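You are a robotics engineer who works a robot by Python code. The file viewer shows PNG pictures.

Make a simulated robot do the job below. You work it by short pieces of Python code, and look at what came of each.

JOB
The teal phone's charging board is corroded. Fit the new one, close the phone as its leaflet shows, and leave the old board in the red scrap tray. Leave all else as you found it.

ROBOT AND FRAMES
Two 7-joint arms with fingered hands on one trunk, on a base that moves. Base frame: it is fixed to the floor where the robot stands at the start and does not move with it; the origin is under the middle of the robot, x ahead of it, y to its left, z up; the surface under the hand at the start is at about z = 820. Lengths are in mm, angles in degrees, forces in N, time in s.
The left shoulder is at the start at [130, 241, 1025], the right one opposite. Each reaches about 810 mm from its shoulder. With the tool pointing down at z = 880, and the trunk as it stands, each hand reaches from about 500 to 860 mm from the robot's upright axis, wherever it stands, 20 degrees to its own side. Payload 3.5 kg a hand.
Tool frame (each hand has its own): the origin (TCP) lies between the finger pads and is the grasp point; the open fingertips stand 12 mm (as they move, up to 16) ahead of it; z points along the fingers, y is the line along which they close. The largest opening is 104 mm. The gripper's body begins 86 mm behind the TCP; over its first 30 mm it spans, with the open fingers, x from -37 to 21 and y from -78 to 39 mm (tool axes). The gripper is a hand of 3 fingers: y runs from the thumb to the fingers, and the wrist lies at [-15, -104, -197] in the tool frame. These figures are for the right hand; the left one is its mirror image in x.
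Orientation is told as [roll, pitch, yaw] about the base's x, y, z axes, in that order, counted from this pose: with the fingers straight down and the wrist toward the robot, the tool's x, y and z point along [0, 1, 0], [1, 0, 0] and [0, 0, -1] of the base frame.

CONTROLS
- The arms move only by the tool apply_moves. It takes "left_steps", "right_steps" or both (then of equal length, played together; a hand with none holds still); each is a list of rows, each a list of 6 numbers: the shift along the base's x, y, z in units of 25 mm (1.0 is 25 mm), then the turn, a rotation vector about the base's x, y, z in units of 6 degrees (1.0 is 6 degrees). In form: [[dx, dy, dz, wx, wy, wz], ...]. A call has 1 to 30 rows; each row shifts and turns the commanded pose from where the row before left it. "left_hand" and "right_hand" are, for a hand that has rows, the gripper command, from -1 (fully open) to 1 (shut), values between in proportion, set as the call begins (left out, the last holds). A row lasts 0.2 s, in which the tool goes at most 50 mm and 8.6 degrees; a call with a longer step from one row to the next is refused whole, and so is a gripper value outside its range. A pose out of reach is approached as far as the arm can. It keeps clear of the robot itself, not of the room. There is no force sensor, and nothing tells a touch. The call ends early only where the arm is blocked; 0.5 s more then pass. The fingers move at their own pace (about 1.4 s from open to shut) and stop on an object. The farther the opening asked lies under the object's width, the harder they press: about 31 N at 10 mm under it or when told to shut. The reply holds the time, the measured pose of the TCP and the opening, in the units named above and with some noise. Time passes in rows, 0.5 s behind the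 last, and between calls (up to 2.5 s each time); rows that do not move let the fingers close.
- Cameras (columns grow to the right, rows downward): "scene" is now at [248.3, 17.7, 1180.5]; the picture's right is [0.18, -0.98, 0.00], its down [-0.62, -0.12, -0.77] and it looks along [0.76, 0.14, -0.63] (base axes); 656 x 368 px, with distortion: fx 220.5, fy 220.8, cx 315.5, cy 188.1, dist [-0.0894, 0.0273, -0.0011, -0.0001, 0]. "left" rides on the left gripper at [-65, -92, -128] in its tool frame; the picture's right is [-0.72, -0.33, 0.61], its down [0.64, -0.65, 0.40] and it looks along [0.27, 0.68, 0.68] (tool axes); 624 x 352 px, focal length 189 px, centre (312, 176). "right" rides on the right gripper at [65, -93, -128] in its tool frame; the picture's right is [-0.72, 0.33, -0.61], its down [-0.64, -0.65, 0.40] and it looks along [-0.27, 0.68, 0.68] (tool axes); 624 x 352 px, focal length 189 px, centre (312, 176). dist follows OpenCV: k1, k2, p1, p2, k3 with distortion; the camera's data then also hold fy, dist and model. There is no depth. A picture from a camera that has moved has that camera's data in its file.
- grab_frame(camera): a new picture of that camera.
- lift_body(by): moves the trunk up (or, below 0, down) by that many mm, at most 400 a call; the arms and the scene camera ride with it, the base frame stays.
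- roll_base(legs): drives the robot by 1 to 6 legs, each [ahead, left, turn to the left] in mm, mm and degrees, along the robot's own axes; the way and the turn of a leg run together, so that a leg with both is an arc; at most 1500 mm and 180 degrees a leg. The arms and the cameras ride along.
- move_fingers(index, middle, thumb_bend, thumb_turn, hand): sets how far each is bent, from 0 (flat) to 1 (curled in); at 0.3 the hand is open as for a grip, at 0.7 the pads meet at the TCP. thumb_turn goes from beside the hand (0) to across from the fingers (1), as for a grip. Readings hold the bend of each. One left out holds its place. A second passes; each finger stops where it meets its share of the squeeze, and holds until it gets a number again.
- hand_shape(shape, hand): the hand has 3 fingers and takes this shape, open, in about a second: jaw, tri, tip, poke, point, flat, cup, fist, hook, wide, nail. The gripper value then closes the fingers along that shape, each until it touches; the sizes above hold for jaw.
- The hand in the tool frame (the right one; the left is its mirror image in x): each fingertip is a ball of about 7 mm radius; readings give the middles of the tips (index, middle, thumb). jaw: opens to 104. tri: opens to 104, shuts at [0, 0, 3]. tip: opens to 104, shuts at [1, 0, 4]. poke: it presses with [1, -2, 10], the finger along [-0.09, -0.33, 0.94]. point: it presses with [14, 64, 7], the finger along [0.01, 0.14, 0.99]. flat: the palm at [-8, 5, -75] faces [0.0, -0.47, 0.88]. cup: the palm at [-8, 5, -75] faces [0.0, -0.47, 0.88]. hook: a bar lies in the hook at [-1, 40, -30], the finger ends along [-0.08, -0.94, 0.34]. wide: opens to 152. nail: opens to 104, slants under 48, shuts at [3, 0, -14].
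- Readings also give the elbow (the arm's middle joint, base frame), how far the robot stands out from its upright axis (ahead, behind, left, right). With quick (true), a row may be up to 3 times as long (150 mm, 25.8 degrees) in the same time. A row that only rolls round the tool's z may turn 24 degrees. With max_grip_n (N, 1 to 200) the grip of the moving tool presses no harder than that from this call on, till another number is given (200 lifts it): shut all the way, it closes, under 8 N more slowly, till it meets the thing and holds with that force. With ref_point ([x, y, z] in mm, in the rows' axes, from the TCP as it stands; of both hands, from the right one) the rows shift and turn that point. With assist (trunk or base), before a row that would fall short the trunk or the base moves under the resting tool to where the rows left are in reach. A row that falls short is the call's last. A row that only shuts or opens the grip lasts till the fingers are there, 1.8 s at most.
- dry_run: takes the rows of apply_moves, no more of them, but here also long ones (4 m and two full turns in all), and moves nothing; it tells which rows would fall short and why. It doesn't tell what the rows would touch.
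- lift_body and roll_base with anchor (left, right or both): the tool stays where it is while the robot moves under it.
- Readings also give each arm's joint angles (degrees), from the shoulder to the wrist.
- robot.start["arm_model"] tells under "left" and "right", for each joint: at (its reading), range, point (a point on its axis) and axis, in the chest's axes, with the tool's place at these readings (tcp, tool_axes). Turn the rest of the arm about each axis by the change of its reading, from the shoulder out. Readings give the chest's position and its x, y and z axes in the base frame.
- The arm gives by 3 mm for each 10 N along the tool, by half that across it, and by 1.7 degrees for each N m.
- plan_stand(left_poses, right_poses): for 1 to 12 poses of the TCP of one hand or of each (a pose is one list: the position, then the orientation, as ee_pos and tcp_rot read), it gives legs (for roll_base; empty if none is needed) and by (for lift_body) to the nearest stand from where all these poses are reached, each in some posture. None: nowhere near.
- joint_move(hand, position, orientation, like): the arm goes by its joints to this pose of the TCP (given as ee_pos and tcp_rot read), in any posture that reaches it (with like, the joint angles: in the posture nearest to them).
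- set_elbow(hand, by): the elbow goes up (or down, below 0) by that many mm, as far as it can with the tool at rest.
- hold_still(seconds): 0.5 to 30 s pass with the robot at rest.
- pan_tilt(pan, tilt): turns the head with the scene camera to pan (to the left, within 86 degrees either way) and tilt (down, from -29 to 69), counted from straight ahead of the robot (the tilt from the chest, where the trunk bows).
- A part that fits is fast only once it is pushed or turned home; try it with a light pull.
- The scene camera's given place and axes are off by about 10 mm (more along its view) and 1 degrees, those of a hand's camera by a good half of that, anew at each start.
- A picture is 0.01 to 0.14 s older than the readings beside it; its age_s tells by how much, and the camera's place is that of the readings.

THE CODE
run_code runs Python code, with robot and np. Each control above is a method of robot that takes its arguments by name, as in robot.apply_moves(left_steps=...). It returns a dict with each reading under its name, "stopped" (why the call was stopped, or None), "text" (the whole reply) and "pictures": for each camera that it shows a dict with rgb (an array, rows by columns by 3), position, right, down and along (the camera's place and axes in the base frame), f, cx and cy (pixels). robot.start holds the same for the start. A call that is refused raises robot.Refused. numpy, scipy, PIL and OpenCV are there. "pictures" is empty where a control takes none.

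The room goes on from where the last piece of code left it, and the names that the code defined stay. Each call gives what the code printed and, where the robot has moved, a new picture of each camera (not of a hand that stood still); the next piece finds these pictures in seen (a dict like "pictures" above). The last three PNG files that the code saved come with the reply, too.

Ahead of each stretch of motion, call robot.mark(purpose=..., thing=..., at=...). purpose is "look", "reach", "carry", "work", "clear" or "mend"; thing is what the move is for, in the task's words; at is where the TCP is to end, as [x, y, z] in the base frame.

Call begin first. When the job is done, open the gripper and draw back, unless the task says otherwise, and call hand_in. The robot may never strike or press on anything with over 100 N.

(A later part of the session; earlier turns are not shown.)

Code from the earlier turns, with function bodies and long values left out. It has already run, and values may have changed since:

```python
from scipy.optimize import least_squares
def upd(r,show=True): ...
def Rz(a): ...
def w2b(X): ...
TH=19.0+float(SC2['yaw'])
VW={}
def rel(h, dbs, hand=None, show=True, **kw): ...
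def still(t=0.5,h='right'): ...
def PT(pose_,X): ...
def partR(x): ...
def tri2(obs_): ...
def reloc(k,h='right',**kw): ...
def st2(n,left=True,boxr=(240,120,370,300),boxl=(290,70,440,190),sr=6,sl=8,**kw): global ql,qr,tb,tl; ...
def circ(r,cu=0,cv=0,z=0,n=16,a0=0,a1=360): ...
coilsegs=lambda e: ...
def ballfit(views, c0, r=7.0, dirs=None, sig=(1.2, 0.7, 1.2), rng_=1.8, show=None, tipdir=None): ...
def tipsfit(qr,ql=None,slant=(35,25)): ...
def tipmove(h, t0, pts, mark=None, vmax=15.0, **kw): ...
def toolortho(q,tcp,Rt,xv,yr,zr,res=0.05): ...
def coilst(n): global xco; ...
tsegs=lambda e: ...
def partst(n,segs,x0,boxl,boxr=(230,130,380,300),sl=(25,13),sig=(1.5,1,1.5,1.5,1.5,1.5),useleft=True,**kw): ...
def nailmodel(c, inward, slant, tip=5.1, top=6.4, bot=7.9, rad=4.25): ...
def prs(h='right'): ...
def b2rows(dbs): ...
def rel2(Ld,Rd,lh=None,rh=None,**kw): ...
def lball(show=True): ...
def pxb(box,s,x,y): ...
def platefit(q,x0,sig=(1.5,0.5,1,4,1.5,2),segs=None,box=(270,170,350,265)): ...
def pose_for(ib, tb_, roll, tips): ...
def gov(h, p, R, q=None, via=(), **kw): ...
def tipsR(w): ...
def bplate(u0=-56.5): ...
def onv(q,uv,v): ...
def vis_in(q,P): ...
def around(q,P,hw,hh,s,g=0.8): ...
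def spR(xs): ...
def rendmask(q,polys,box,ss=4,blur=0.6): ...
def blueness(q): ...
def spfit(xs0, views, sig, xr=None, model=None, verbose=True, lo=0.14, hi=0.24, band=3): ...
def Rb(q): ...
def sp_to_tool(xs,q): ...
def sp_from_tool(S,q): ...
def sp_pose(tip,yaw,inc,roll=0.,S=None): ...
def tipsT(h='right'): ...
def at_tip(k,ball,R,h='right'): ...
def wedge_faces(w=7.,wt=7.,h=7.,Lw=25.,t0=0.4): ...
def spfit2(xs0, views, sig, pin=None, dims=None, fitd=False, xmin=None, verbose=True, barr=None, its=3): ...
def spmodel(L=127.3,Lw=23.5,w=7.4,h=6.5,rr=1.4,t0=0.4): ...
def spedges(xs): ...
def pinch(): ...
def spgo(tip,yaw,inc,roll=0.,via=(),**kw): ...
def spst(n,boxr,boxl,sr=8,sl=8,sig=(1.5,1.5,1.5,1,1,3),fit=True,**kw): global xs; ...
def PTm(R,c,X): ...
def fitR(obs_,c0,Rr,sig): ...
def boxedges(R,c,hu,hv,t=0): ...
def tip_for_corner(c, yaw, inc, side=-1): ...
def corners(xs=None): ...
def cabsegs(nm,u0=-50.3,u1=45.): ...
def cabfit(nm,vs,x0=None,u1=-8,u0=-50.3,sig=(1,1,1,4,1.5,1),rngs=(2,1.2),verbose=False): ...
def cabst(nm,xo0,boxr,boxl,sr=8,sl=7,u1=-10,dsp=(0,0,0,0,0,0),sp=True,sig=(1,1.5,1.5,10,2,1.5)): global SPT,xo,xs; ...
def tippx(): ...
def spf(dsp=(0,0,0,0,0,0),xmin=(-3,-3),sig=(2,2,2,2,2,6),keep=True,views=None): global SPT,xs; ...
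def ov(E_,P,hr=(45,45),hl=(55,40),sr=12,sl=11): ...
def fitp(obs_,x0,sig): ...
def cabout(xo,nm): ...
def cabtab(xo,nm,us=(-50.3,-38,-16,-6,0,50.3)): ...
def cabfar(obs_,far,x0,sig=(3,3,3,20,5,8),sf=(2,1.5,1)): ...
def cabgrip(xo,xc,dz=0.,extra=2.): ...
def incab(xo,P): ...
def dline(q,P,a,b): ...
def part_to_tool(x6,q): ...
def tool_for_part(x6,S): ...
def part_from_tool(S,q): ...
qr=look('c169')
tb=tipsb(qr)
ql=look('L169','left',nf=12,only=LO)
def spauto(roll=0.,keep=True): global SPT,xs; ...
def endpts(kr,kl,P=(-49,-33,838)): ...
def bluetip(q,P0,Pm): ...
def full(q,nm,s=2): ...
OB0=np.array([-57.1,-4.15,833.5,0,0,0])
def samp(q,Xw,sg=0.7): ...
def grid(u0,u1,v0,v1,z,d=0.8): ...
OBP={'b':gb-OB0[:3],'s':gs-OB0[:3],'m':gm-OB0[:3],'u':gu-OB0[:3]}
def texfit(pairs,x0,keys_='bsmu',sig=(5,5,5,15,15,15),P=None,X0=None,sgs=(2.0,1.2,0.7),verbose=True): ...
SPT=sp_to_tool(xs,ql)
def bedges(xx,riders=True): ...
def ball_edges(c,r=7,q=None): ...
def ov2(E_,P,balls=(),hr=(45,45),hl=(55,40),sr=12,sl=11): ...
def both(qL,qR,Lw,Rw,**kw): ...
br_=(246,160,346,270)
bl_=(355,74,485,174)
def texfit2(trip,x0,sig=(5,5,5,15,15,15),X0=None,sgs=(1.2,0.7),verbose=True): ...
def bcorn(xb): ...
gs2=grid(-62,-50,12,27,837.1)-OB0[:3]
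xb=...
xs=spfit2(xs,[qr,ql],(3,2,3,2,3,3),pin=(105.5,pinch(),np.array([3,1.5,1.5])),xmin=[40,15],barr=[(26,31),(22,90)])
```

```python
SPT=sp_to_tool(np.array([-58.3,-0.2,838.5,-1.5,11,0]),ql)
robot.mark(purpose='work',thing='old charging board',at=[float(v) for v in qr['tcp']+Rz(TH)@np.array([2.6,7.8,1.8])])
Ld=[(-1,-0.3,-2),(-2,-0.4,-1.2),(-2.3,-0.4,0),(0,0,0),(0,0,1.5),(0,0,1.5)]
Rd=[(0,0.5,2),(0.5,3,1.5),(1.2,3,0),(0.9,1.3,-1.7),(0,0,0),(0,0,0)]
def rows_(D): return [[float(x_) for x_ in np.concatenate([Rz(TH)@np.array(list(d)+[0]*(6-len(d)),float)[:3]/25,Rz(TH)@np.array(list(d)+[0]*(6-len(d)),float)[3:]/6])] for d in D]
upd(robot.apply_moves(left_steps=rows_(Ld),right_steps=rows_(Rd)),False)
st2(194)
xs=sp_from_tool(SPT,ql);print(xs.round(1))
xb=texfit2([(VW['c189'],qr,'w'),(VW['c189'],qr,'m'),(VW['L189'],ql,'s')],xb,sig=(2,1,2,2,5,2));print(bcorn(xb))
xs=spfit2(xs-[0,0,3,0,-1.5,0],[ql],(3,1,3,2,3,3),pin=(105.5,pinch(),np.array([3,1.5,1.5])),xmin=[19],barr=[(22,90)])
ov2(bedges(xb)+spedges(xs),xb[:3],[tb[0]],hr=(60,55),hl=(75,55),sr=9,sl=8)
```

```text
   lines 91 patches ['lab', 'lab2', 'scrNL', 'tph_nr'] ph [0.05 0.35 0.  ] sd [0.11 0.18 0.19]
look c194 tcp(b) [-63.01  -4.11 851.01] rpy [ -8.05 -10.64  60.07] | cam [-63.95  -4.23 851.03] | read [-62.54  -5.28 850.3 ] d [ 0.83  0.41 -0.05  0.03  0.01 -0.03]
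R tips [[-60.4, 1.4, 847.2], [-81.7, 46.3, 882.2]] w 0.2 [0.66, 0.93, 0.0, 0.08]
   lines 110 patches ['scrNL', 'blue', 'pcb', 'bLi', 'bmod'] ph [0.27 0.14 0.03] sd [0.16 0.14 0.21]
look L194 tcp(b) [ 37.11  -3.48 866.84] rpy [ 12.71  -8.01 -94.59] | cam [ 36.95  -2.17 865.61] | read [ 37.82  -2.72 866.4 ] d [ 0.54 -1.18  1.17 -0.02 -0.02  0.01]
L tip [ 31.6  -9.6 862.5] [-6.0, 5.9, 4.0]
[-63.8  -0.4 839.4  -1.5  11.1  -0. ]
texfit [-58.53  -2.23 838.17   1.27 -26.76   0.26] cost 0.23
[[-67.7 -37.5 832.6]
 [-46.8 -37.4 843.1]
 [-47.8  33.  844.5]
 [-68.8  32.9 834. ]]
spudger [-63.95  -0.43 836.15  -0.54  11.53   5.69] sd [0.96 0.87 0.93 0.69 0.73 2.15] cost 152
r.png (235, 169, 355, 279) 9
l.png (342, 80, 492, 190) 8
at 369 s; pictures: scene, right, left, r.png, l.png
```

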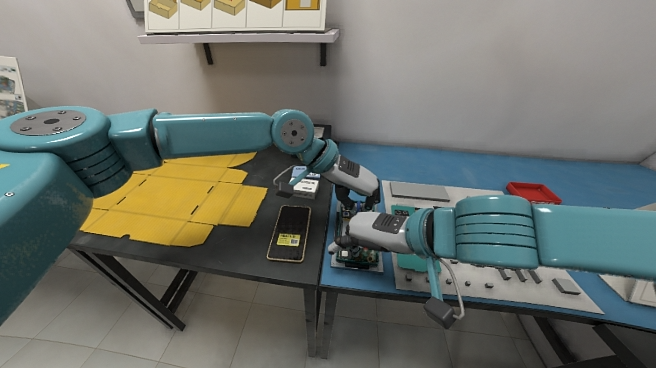

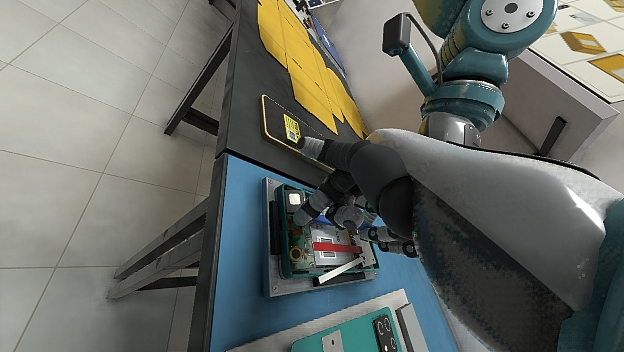

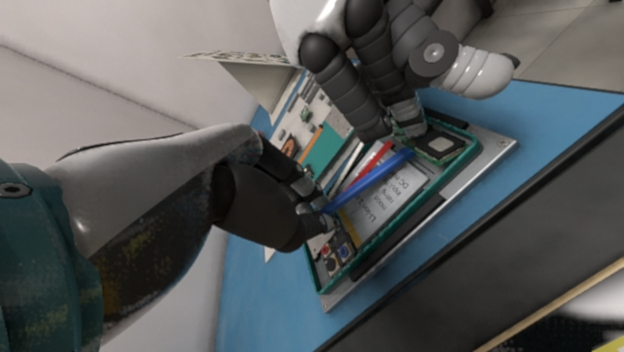

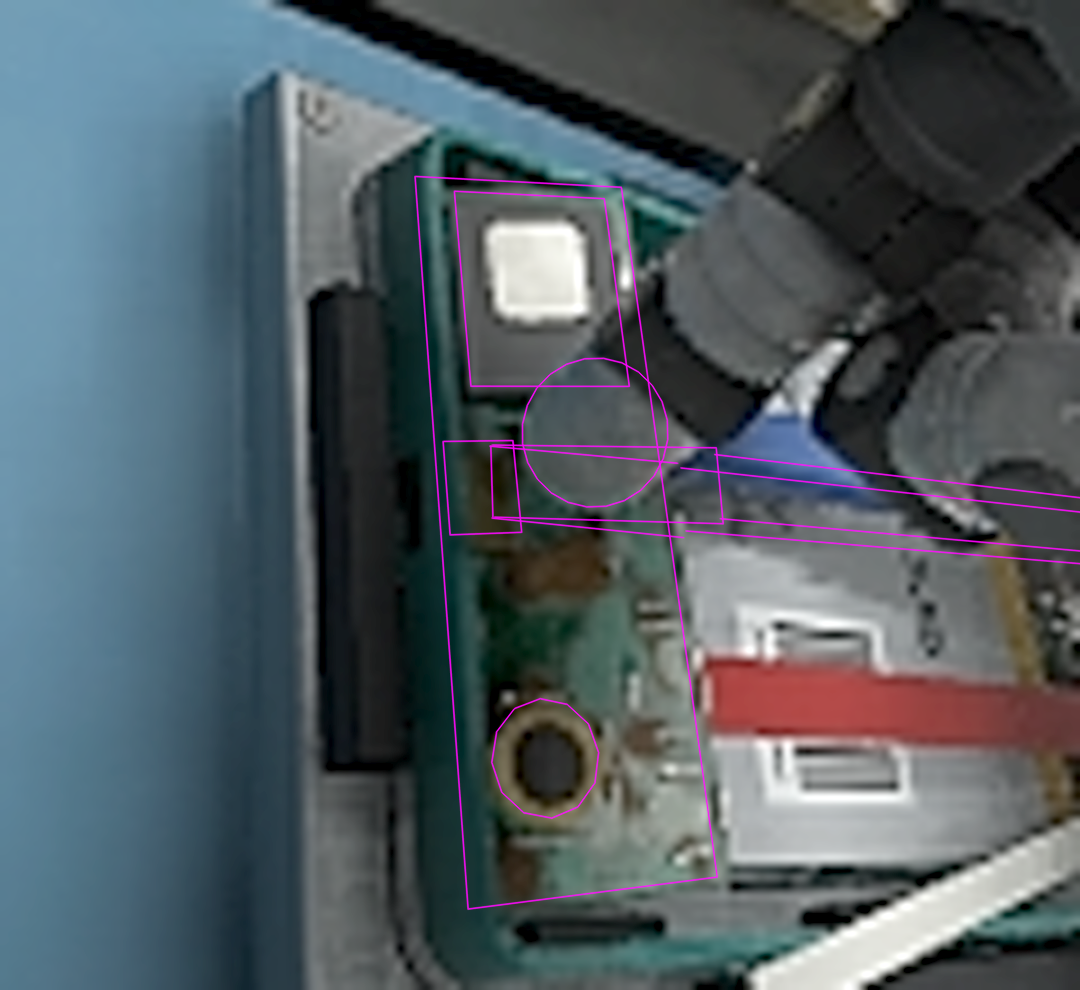

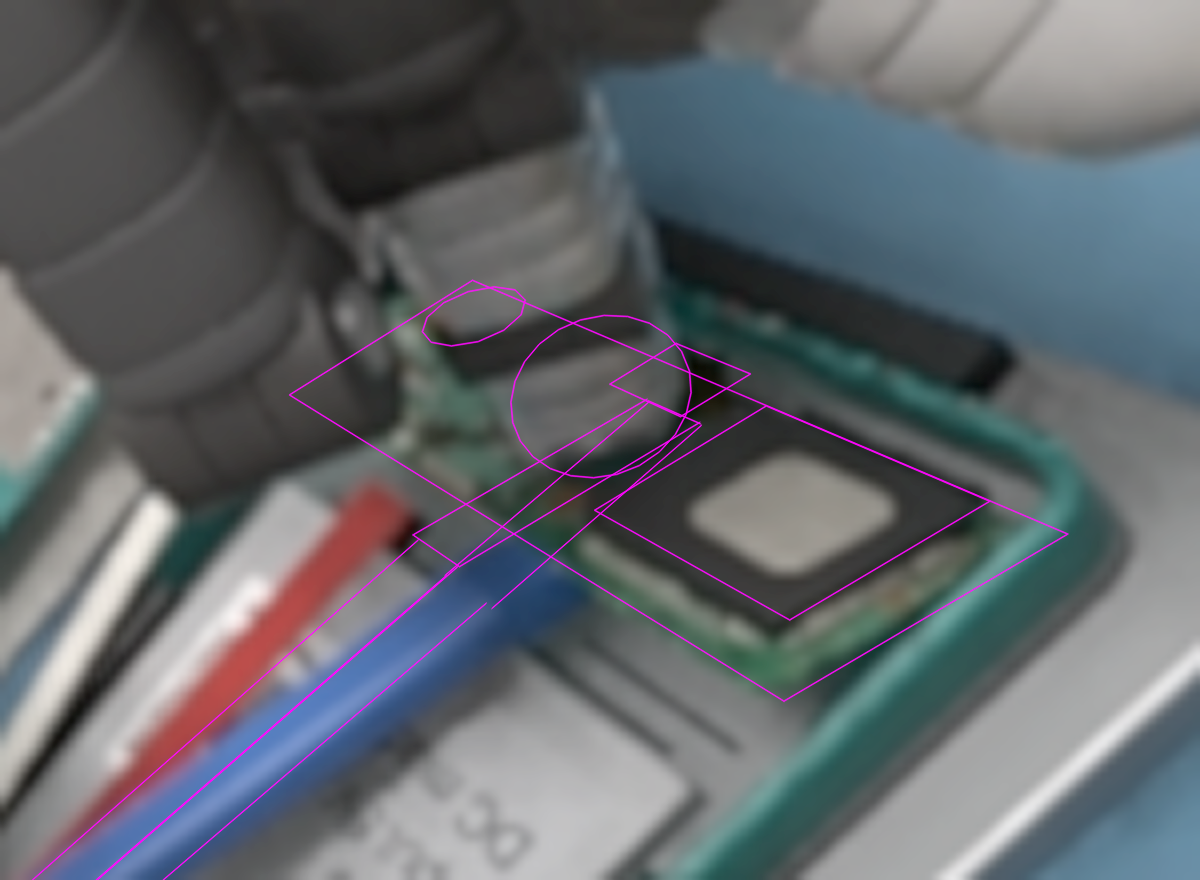

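```python
xs=spfit2(np.array([-63,5,835.5,-4,12,0]),[qr,ql],(3,3,3,3,3,3),pin=(105.5,pinch(),np.array([3,1.5,1.5])),xmin=[40,19],barr=[(27,36),(22,90)])
br_=(235,169,355,279);bl_=(342,80,492,190)
print(tri2([(qr,pxb(br_,9,594,432)),(ql,pxb(bl_,8,588,400))]),pinch())
ov2(spedges(xs),xb[:3],[],hr=(60,55),hl=(75,55),sr=9,sl=8)
```

```text
spudger [-60.68   5.16 834.56  -3.41  15.27   1.91] sd [0.43 0.29 0.35 0.49 0.54 2.23] cost 114
(array([-60.05,   1.21, 847.17]), [0.42, 0.42]) [ 37.83  -2.44 862.74]
r.png (235, 169, 355, 279) 9
l.png (342, 80, 492, 190) 8
at 369 s; pictures: r.png, l.png
```

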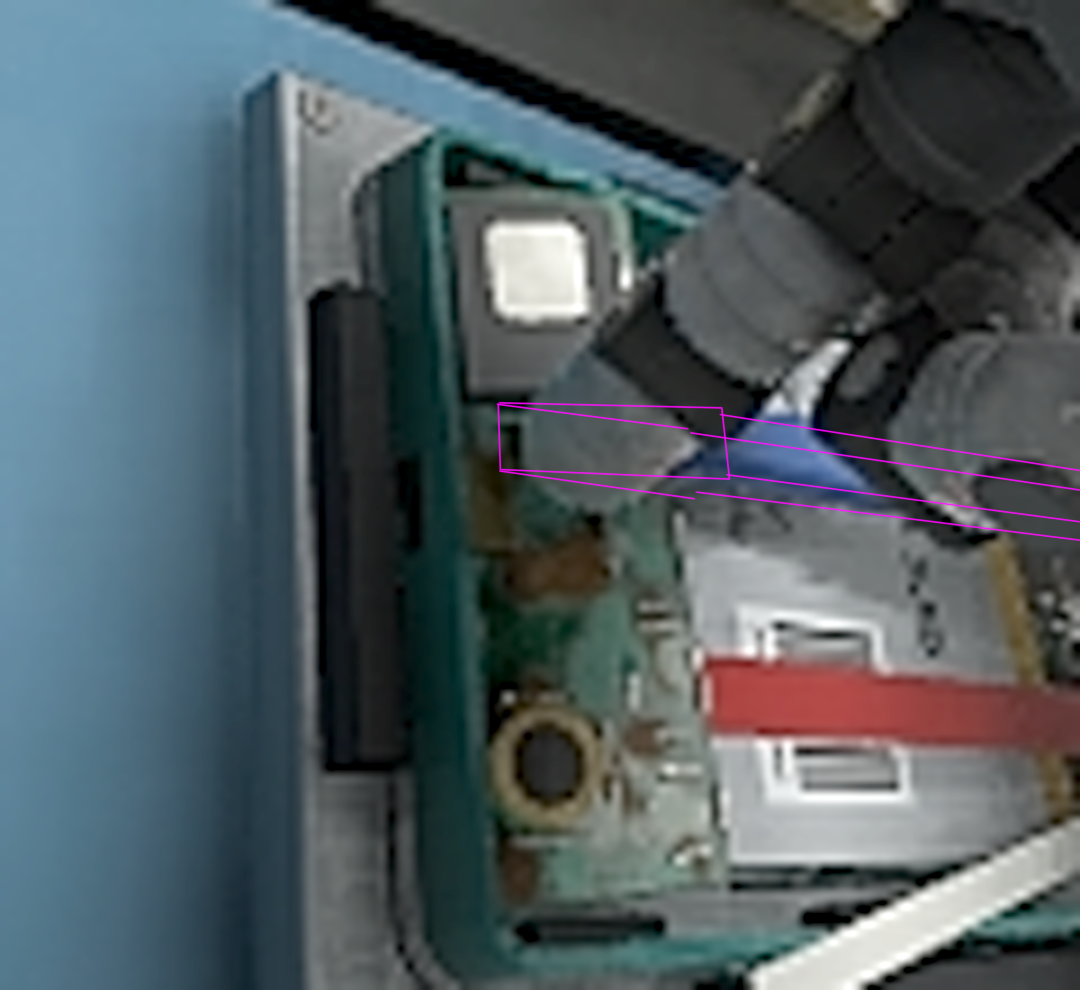

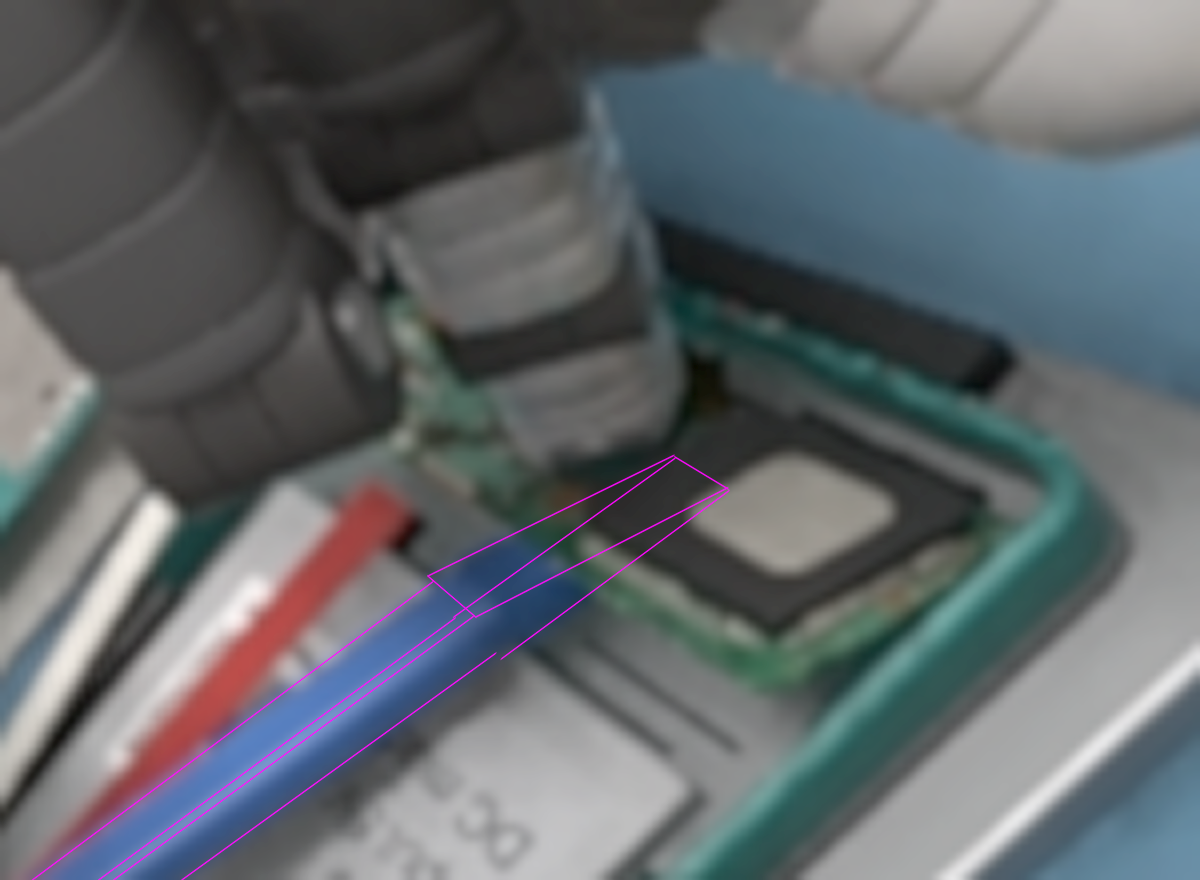

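```python
rel('left',[(0,-1.5,0),(-0.5,-1.5,0),(0,0,0),(0,0,0),(0,0,0),(0,0,0)])
st2(195)
print(sp_from_tool(SPT,ql).round(1))
xb=texfit2([(VW['c189'],qr,'w'),(VW['c189'],qr,'m'),(VW['L189'],ql,'s')],xb,sig=(2,1,2,2,5,2));print(bcorn(xb))
xs=spfit2(xs+[-1,-2,0,0,0,0],[qr,ql],(3,3,3,3,3,3),pin=(105.5,pinch(),np.array([3,1.5,1.5])),xmin=[40,19],barr=[(27,36),(22,90)])
ov2(bedges(xb)+spedges(xs),xb[:3],[tb[0]],hr=(60,55),hl=(75,55),sr=9,sl=8)
```

```text
t 370.8 stop None [ 38.52  -6.46 864.4 ] [12.7, -8.1, -75.4] w 0.0 [[-6.0, 5.9, 4.0], [12.9, 7.6, 3.1], [-0.2, -9.6, 2.5]]
   lines 90 patches ['lab', 'lab2', 'scrNL', 'tph_nr'] ph [0.05 0.35 0.  ] sd [0.11 0.18 0.19]
look c195 tcp(b) [-62.96  -4.3  850.93] rpy [ -8.05 -10.64  60.07] | cam [-63.88  -4.35 850.95] | read [-62.57  -5.37 850.2 ] d [ 0.83  0.35 -0.04  0.03  0.01 -0.03]
R tips [[-59.9, 0.7, 847.4], [-80.8, 44.4, 882.1]] w 0.2 [0.7, 0.93, 0.0, 0.08]
   lines 108 patches ['scrNL', 'blue', 'pcb', 'bLi', 'bmod', 'binp'] ph [0.22 0.02 0.05] sd [0.17 0.13 0.2 ]
look L195 tcp(b) [ 37.67  -7.   865.7 ] rpy [ 12.68  -8.01 -94.68] | cam [ 38.87  -5.94 863.09] | read [ 38.52  -6.46 864.4 ] d [-0.88 -1.5   2.58 -0.03  0.01  0.08]
L tip [ 32.2 -13.1 861.4] [-6.0, 5.9, 4.0]
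[-63.2  -3.8 838.3  -1.6  11.   -0. ]
texfit [-58.81  -3.12 839.43  -0.25 -26.1    0.05] cost 0.235
[[-68.6 -38.3 834.8]
 [-47.5 -38.3 845.1]
 [-47.5  32.1 844.8]
 [-68.6  32.1 834.5]]
spudger [-61.15   2.46 838.76  -4.74  10.72   2.39] sd [0.39 0.25 0.26 0.38 0.42 2.02] cost 147
r.png (236, 169, 356, 279) 9
l.png (343, 79, 493, 189) 8
at 371 s; pictures: scene, left, r.png, l.png
```

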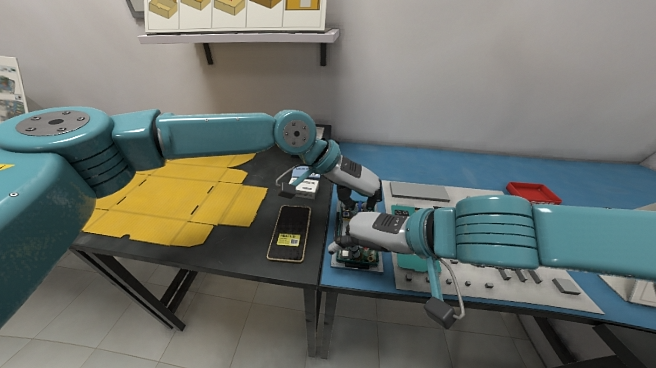

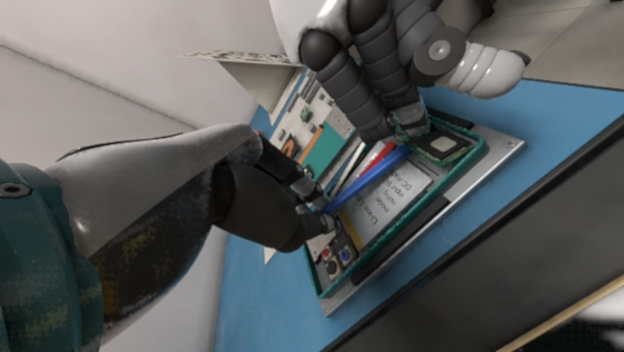

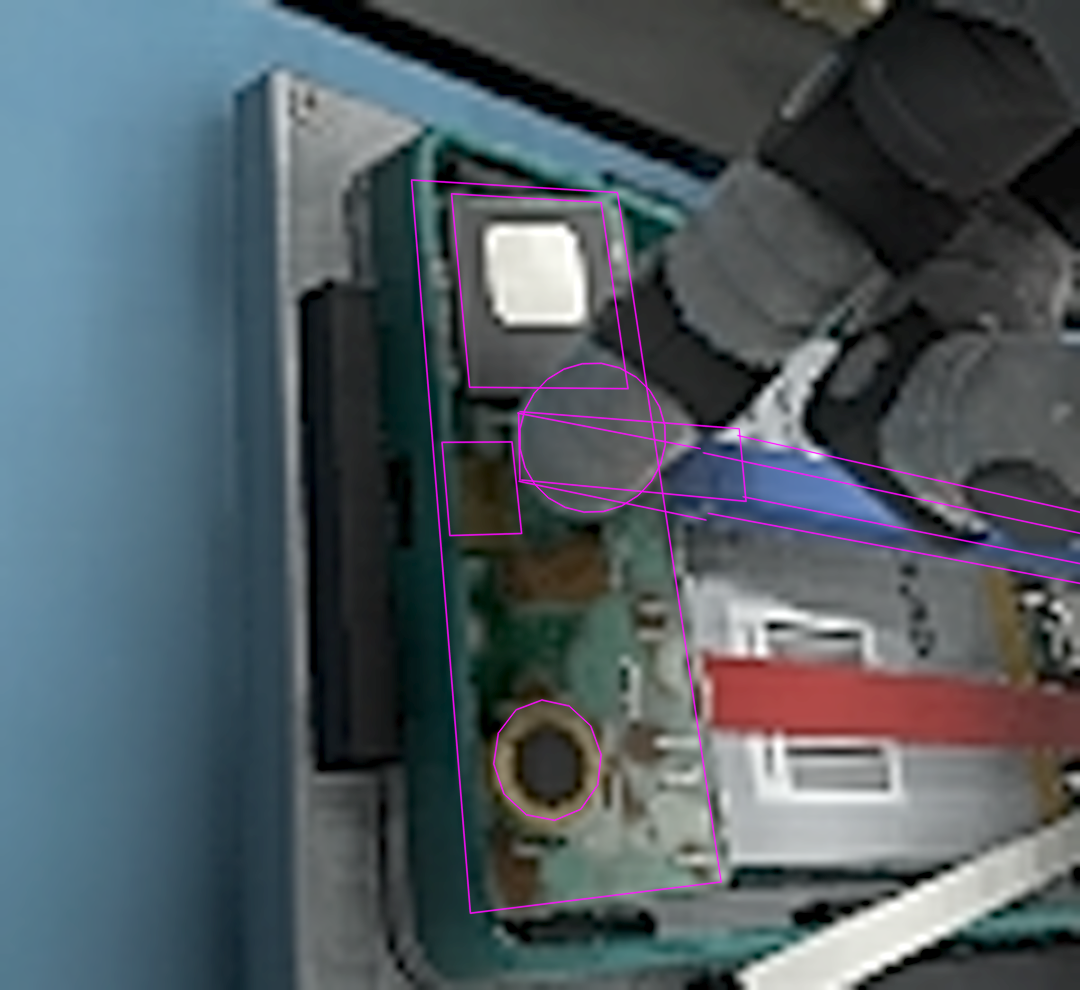

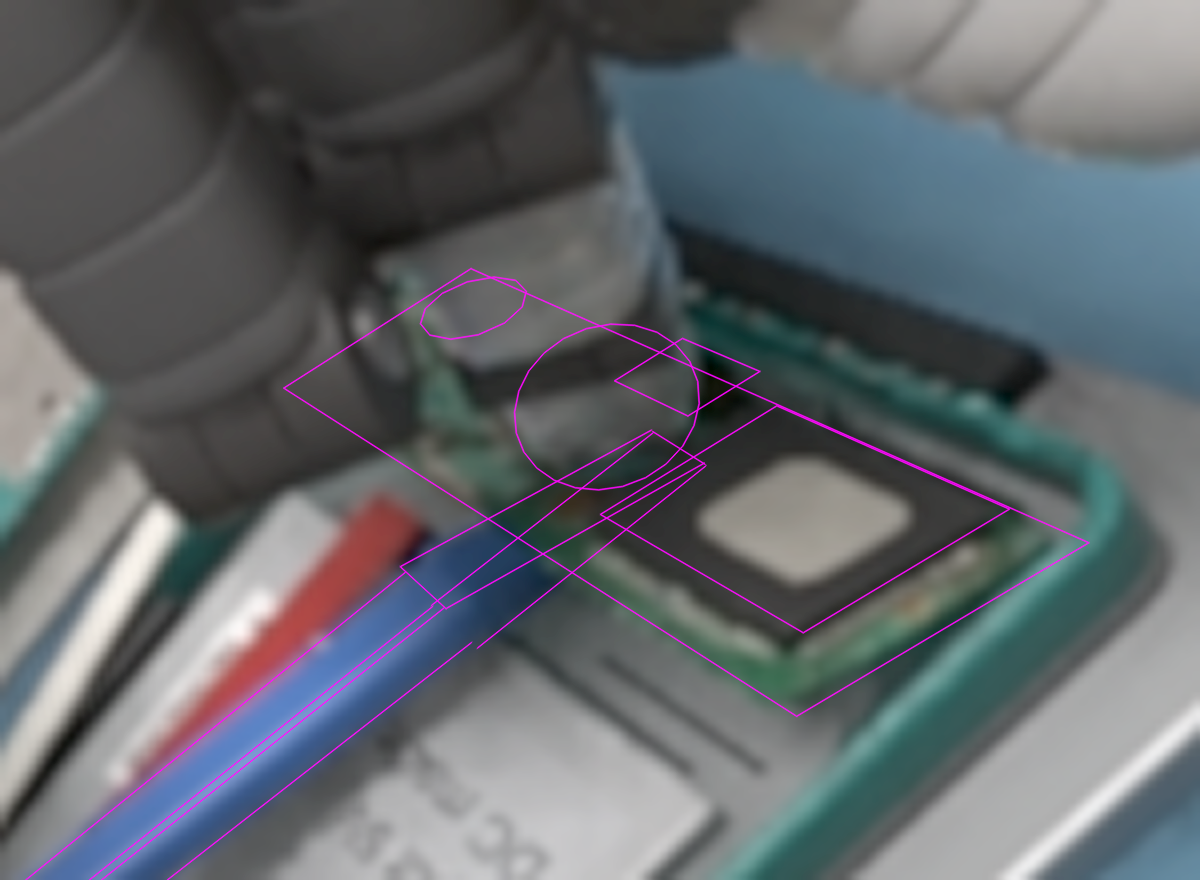

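```python
robot.mark(purpose='carry',thing='old charging board',at=[float(v) for v in qr['tcp']+Rz(TH)@np.array([5,0,7.5])])
rel2([(0,0,3),(0.5,0,2),(1,0,2.5),(1.5,0,2),(2,0,1)],[(0,0,0),(0.5,0,2),(1,0,2.5),(1.5,0,2),(2,0,1)])
st2(196)
print(sp_from_tool(SPT,ql).round(1))
xb=texfit2([(VW['c189'],qr,'w'),(VW['c189'],qr,'m'),(VW['L189'],ql,'s')],xb+[5,0,6,0,0,0],sig=(3,2,4,4,6,3),sgs=(2.5,1.2,0.7));print(bcorn(xb))
ov2(bedges(xb),xb[:3],[tb[0]],hr=(60,55),hl=(75,55),sr=9,sl=8)
```

```text
t 372.3 [ 43.23  -6.62 874.3 ] [12.7, -8.1, -75.4] w 0.6 [[-5.8, 5.8, 4.8], [9.2, 6.3, 4.4], [-0.2, -9.6, 2.5]] [0.7, 0.7, 0.67, 1.0]
t 372.3 [-55.02  -5.89 856.8 ] [-8.0, -10.6, 79.3] w 0.2 [[1.3, 4.4, 4.5], [-10.1, -3.8, -46.8], [37.5, 39.1, -31.2]] [0.69, 0.93, 0.0, 0.08]
   lines 95 patches ['lab', 'lab2', 'scrNL', 'tph_nr'] ph [0.05 0.35 0.  ] sd [0.1  0.18 0.19]
look c196 tcp(b) [-55.8   -4.29 857.78] rpy [ -8.06 -10.59  60.03] | cam [-56.14  -4.17 858.13] | read [-55.02  -5.89 856.8 ] d [ 0.26 -0.03 -0.46 -0.01 -0.07  0.02]
R tips [[-53.8, 0.5, 854.0], [-74.9, 45.6, 890.2]] w 0.2 [0.69, 0.93, 0.0, 0.08]
   lines 110 patches ['scrNL', 'blue', 'red', 'pcb', 'bLi', 'bmod', 'binp', 'byel'] ph [0.13 0.08 0.01] sd [0.17 0.14 0.21]
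look L196 tcp(b) [ 43.06  -6.81 876.5 ] rpy [ 12.71  -8.03 -94.66] | cam [ 42.58  -6.38 875.66] | read [ 43.23  -6.62 874.3 ] d [ 0.48 -0.27  0.71 -0.02 -0.05  0.03]
L tip [ 37.9 -13.  871.4] [-5.8, 5.8, 4.8]
[-57.8  -3.6 849.   -1.5  11.1  -0. ]
texfit [-48.09   1.25 846.26  -6.42 -32.12  -0.25] cost 0.496
[[-59.6 -33.7 843.8]
 [-39.7 -33.8 856.3]
 [-35.2  36.2 849.6]
 [-55.1  36.3 837.1]]
r.png (238, 165, 358, 275) 9
l.png (345, 89, 495, 199) 8
at 375 s; pictures: scene, right, left, r.png, l.png
```

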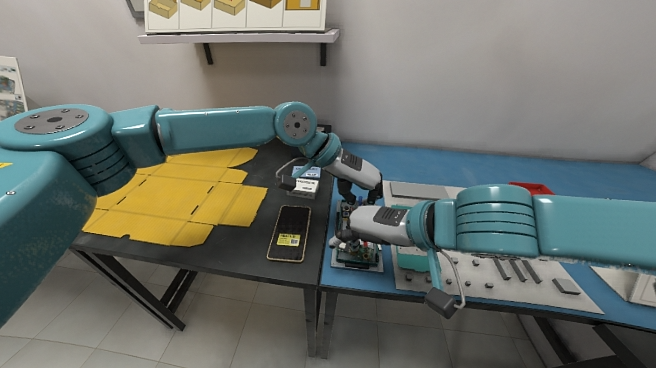

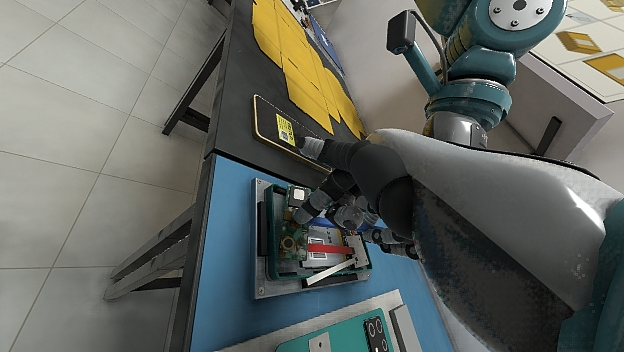

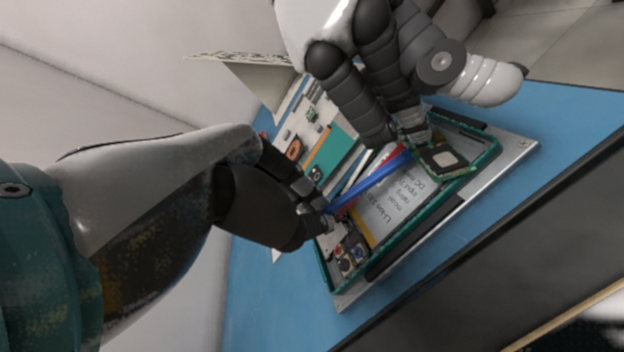

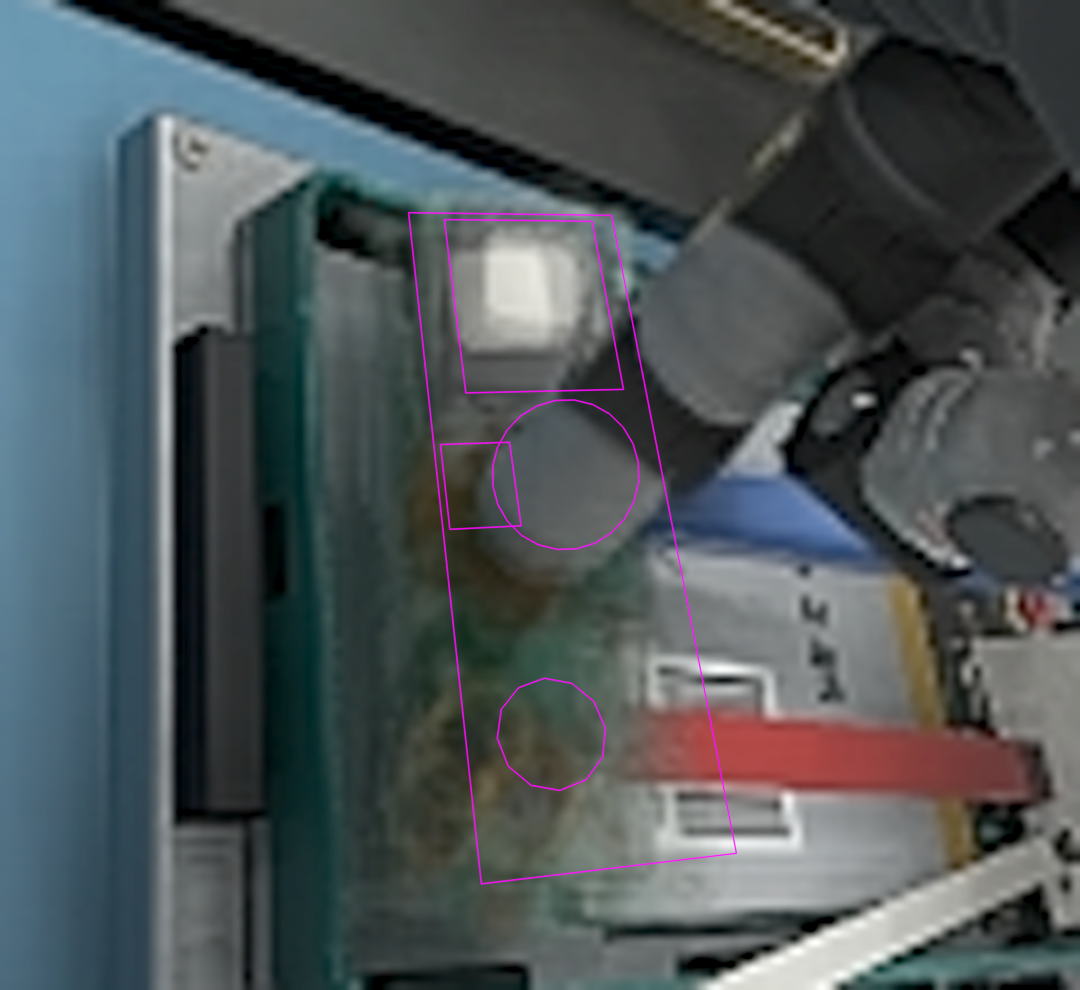

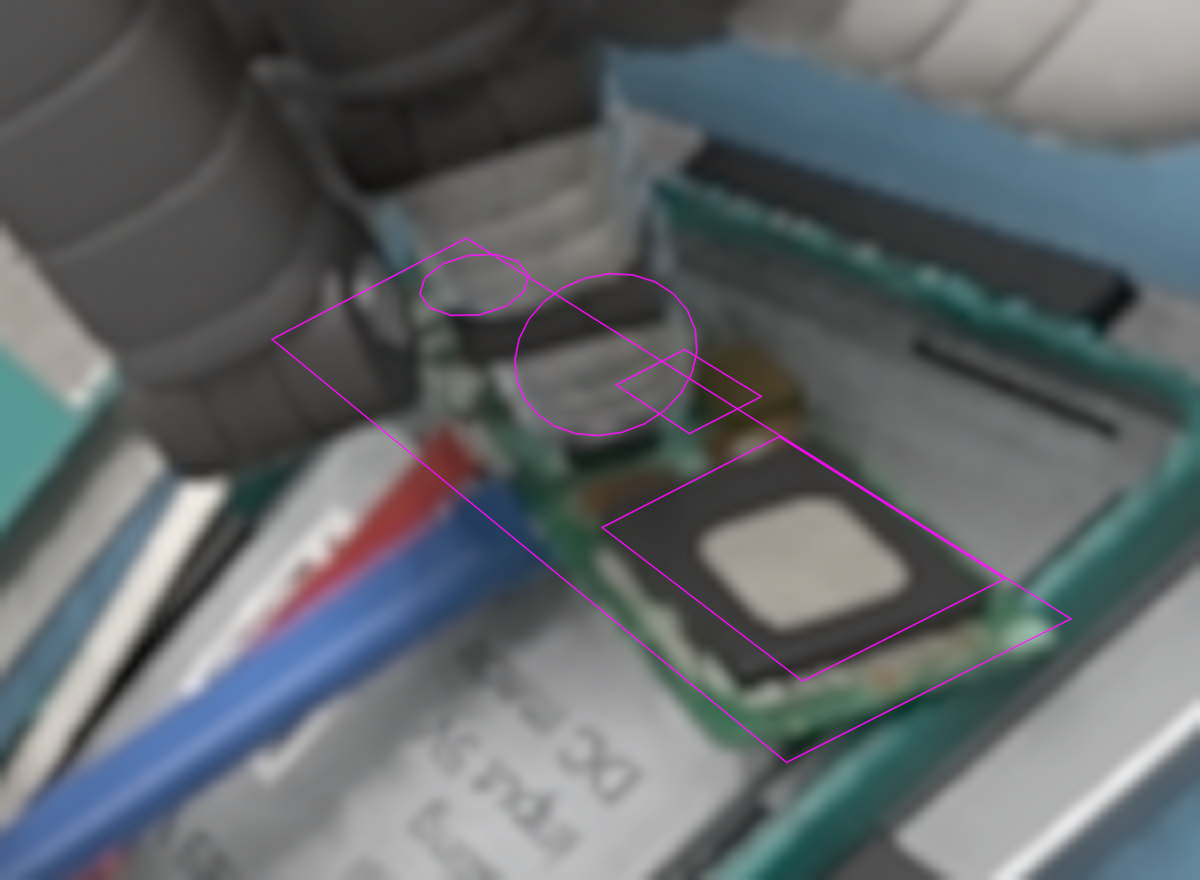

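```python
st2(197)
best=None
for yw in (-8,-16,-24):
    x_=texfit2([(VW['c189'],qr,'w'),(VW['c189'],qr,'m'),(VW['L189'],ql,'s')],[-53,-2,845,0,-28,yw],sig=(3,2,4,4,6,6),sgs=(2.5,1.2,0.7))
xb=x_;print(bcorn(xb))
ov2([],xb[:3],[tb[0]],hr=(60,60),hl=(75,55),sr=9,sl=8)
```

```text
lines 95 patches ['lab', 'lab2', 'scrNL', 'tph_nr'] ph [0.05 0.35 0.  ] sd [0.1  0.18 0.19]
look c197 tcp(b) [-55.92  -4.3  857.74] rpy [ -8.05 -10.59  60.03] | cam [-56.24  -4.24 858.15] | read [-55.02  -5.89 856.8 ] d [ 0.22  0.04 -0.52 -0.   -0.07  0.01]
R tips [[-53.9, 0.5, 854.0], [-75.0, 45.6, 890.1]] w 0.2 [0.69, 0.93, 0.0, 0.08]
   lines 110 patches ['scrNL', 'blue', 'red', 'pcb', 'bLi', 'bmod', 'binp', 'byel'] ph [0.13 0.08 0.01] sd [0.17 0.14 0.21]
look L197 tcp(b) [ 43.06  -6.81 876.5 ] rpy [ 12.71  -8.03 -94.66] | cam [ 42.58  -6.38 875.66] | read [ 43.23  -6.62 874.3 ] d [ 0.47 -0.27  0.72 -0.02 -0.05  0.03]
L tip [ 37.9 -13.  871.4] [-5.8, 5.8, 4.8]
texfit [-51.51   3.65 845.24   4.38 -30.25 -15.31] cost 0.129
texfit [-51.51   3.65 845.24   4.38 -30.26 -15.31] cost 0.128
texfit [-51.51   3.65 845.24   4.38 -30.26 -15.31] cost 0.129
[[-68.6 -28.1 837.4]
 [-49.  -33.4 849.3]
 [-33.1  35.  853.9]
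 [-52.6  40.3 842.1]]
r.png (234, 157, 354, 277) 9
l.png (351, 87, 501, 197) 8
at 375 s; pictures: r.png, l.png
```

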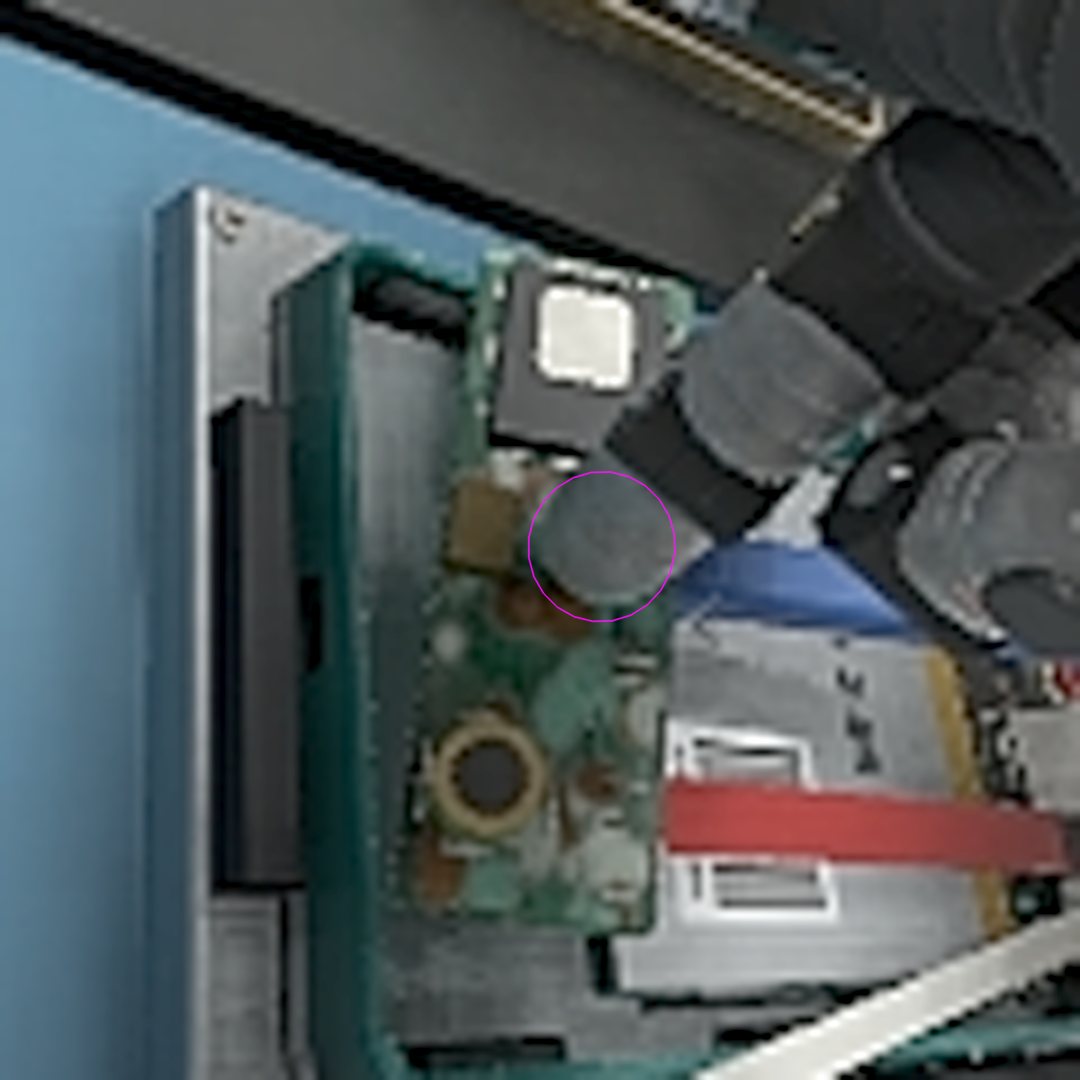

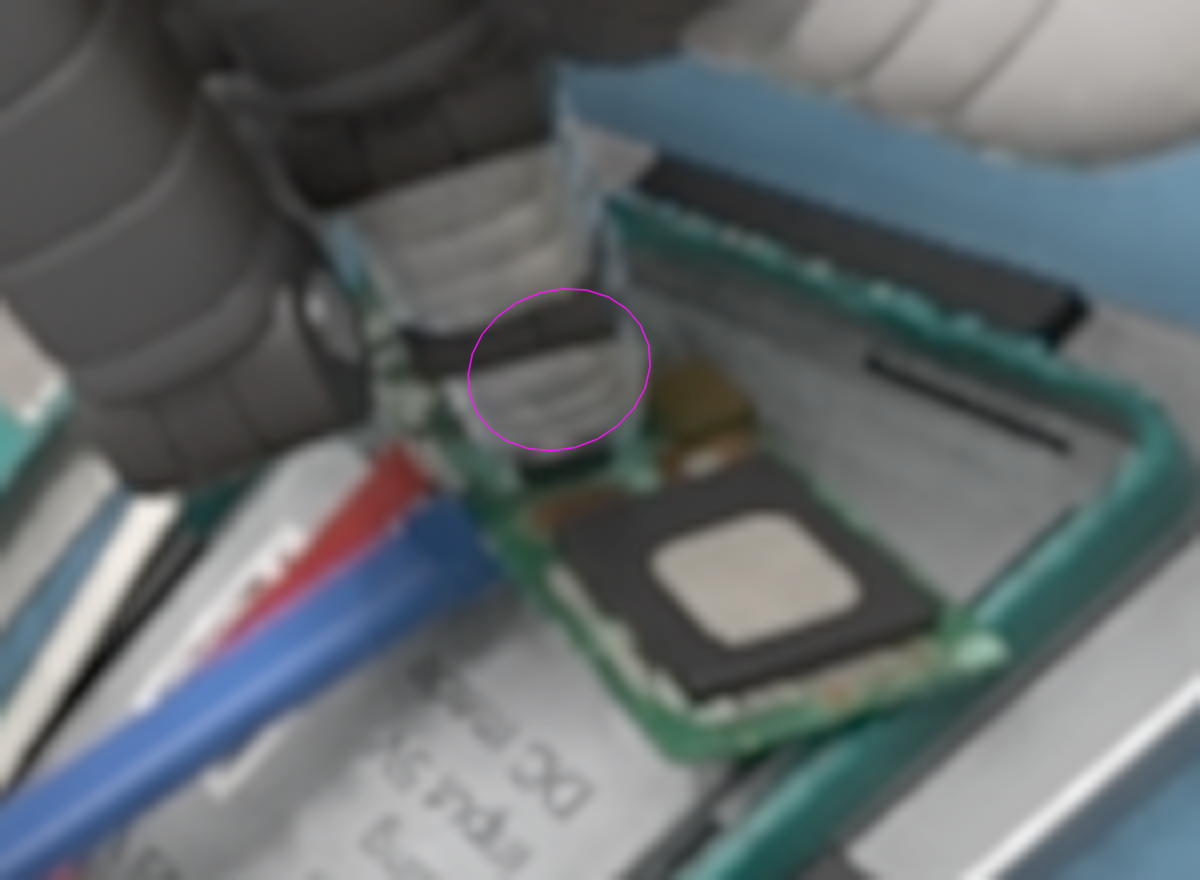

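```python
robot.mark(purpose='carry',thing='old charging board',at=[float(v) for v in qr['tcp']+Rz(TH)@np.array([31,0.5,2.5])])
D=[(0.5,0,2),(2,0,1.8),(4,0,0.4),(5,0.2,0),(5,0.3,0),(5,0,0),(4.5,0,0),(3.5,0,-0.7),(1.5,0,-1)]
rel2(D,D)
st2(198)
print(sp_from_tool(SPT,ql).round(1))
xb=texfit2([(VW['c189'],qr,'w'),(VW['c189'],qr,'m'),(VW['L189'],ql,'s')],xb+[31,0.5,2.5,0,0,0],sig=(3,2,4,4,6,6),sgs=(2.5,1.2,0.7));print(bcorn(xb))
ov2(bedges(xb),xb[:3],[tb[0]],hr=(60,60),hl=(75,60),sr=9,sl=8)
```

```text
t 377.3 [ 74.66  -4.89 877.6 ] [12.7, -8.1, -75.4] w 0.0 [[-7.5, 5.9, 4.5], [11.4, 6.4, 4.2], [-1.2, -9.4, 2.6]] [0.7, 0.7, 0.67, 1.0]
t 377.3 [-26.88  -4.49 859.2 ] [-8.0, -10.5, 79.3] w 0.2 [[1.7, 5.7, 5.2], [-10.1, -3.8, -46.8], [36.0, 39.2, -29.9]] [0.67, 0.93, 0.0, 0.08]
   lines 112 patches ['lab', 'lab2', 'scrNL', 'scrNR', 'tph_nr'] ph [0.05 0.35 0.  ] sd [0.1  0.15 0.18]
look c198 tcp(b) [-26.77  -3.85 859.46] rpy [ -8.02 -10.55  60.04] | cam [-27.39  -4.08 858.79] | read [-26.88  -4.49 859.2 ] d [ 0.3   0.48  0.53 -0.01 -0.09 -0.03]
R tips [[-24.3, 2.3, 855.2], [-44.3, 45.5, 890.8]] w 0.2 [0.67, 0.93, 0.0, 0.08]
   lines 121 patches ['scrNL', 'blue', 'dark', 'bLi', 'byel'] ph [ 0.08 -0.02  0.04] sd [0.2  0.15 0.26]
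look L198 tcp(b) [ 73.13  -6.3  880.36] rpy [ 12.8   -8.04 -94.73] | cam [ 74.35  -4.89 879.48] | read [ 74.66  -4.89 877.6 ] d [-0.78 -1.78  0.83 -0.02 -0.01  0.05]
L tip [ 66.3 -12.4 875.2] [-7.5, 5.9, 4.5]
[-27.7  -3.  852.8  -1.6  11.1  -0.1]
texfit [-22.52   3.95 846.73   1.83 -31.89  -9.58] cost 0.161
[[-36.9 -29.3 840. ]
 [-17.2 -32.6 852.4]
 [ -6.7  37.  854.3]
 [-26.4  40.3 841.9]]
r.png (234, 157, 354, 277) 9
l.png (354, 82, 504, 202) 8
at 377 s; pictures: scene, right, left, r.png, l.png
```

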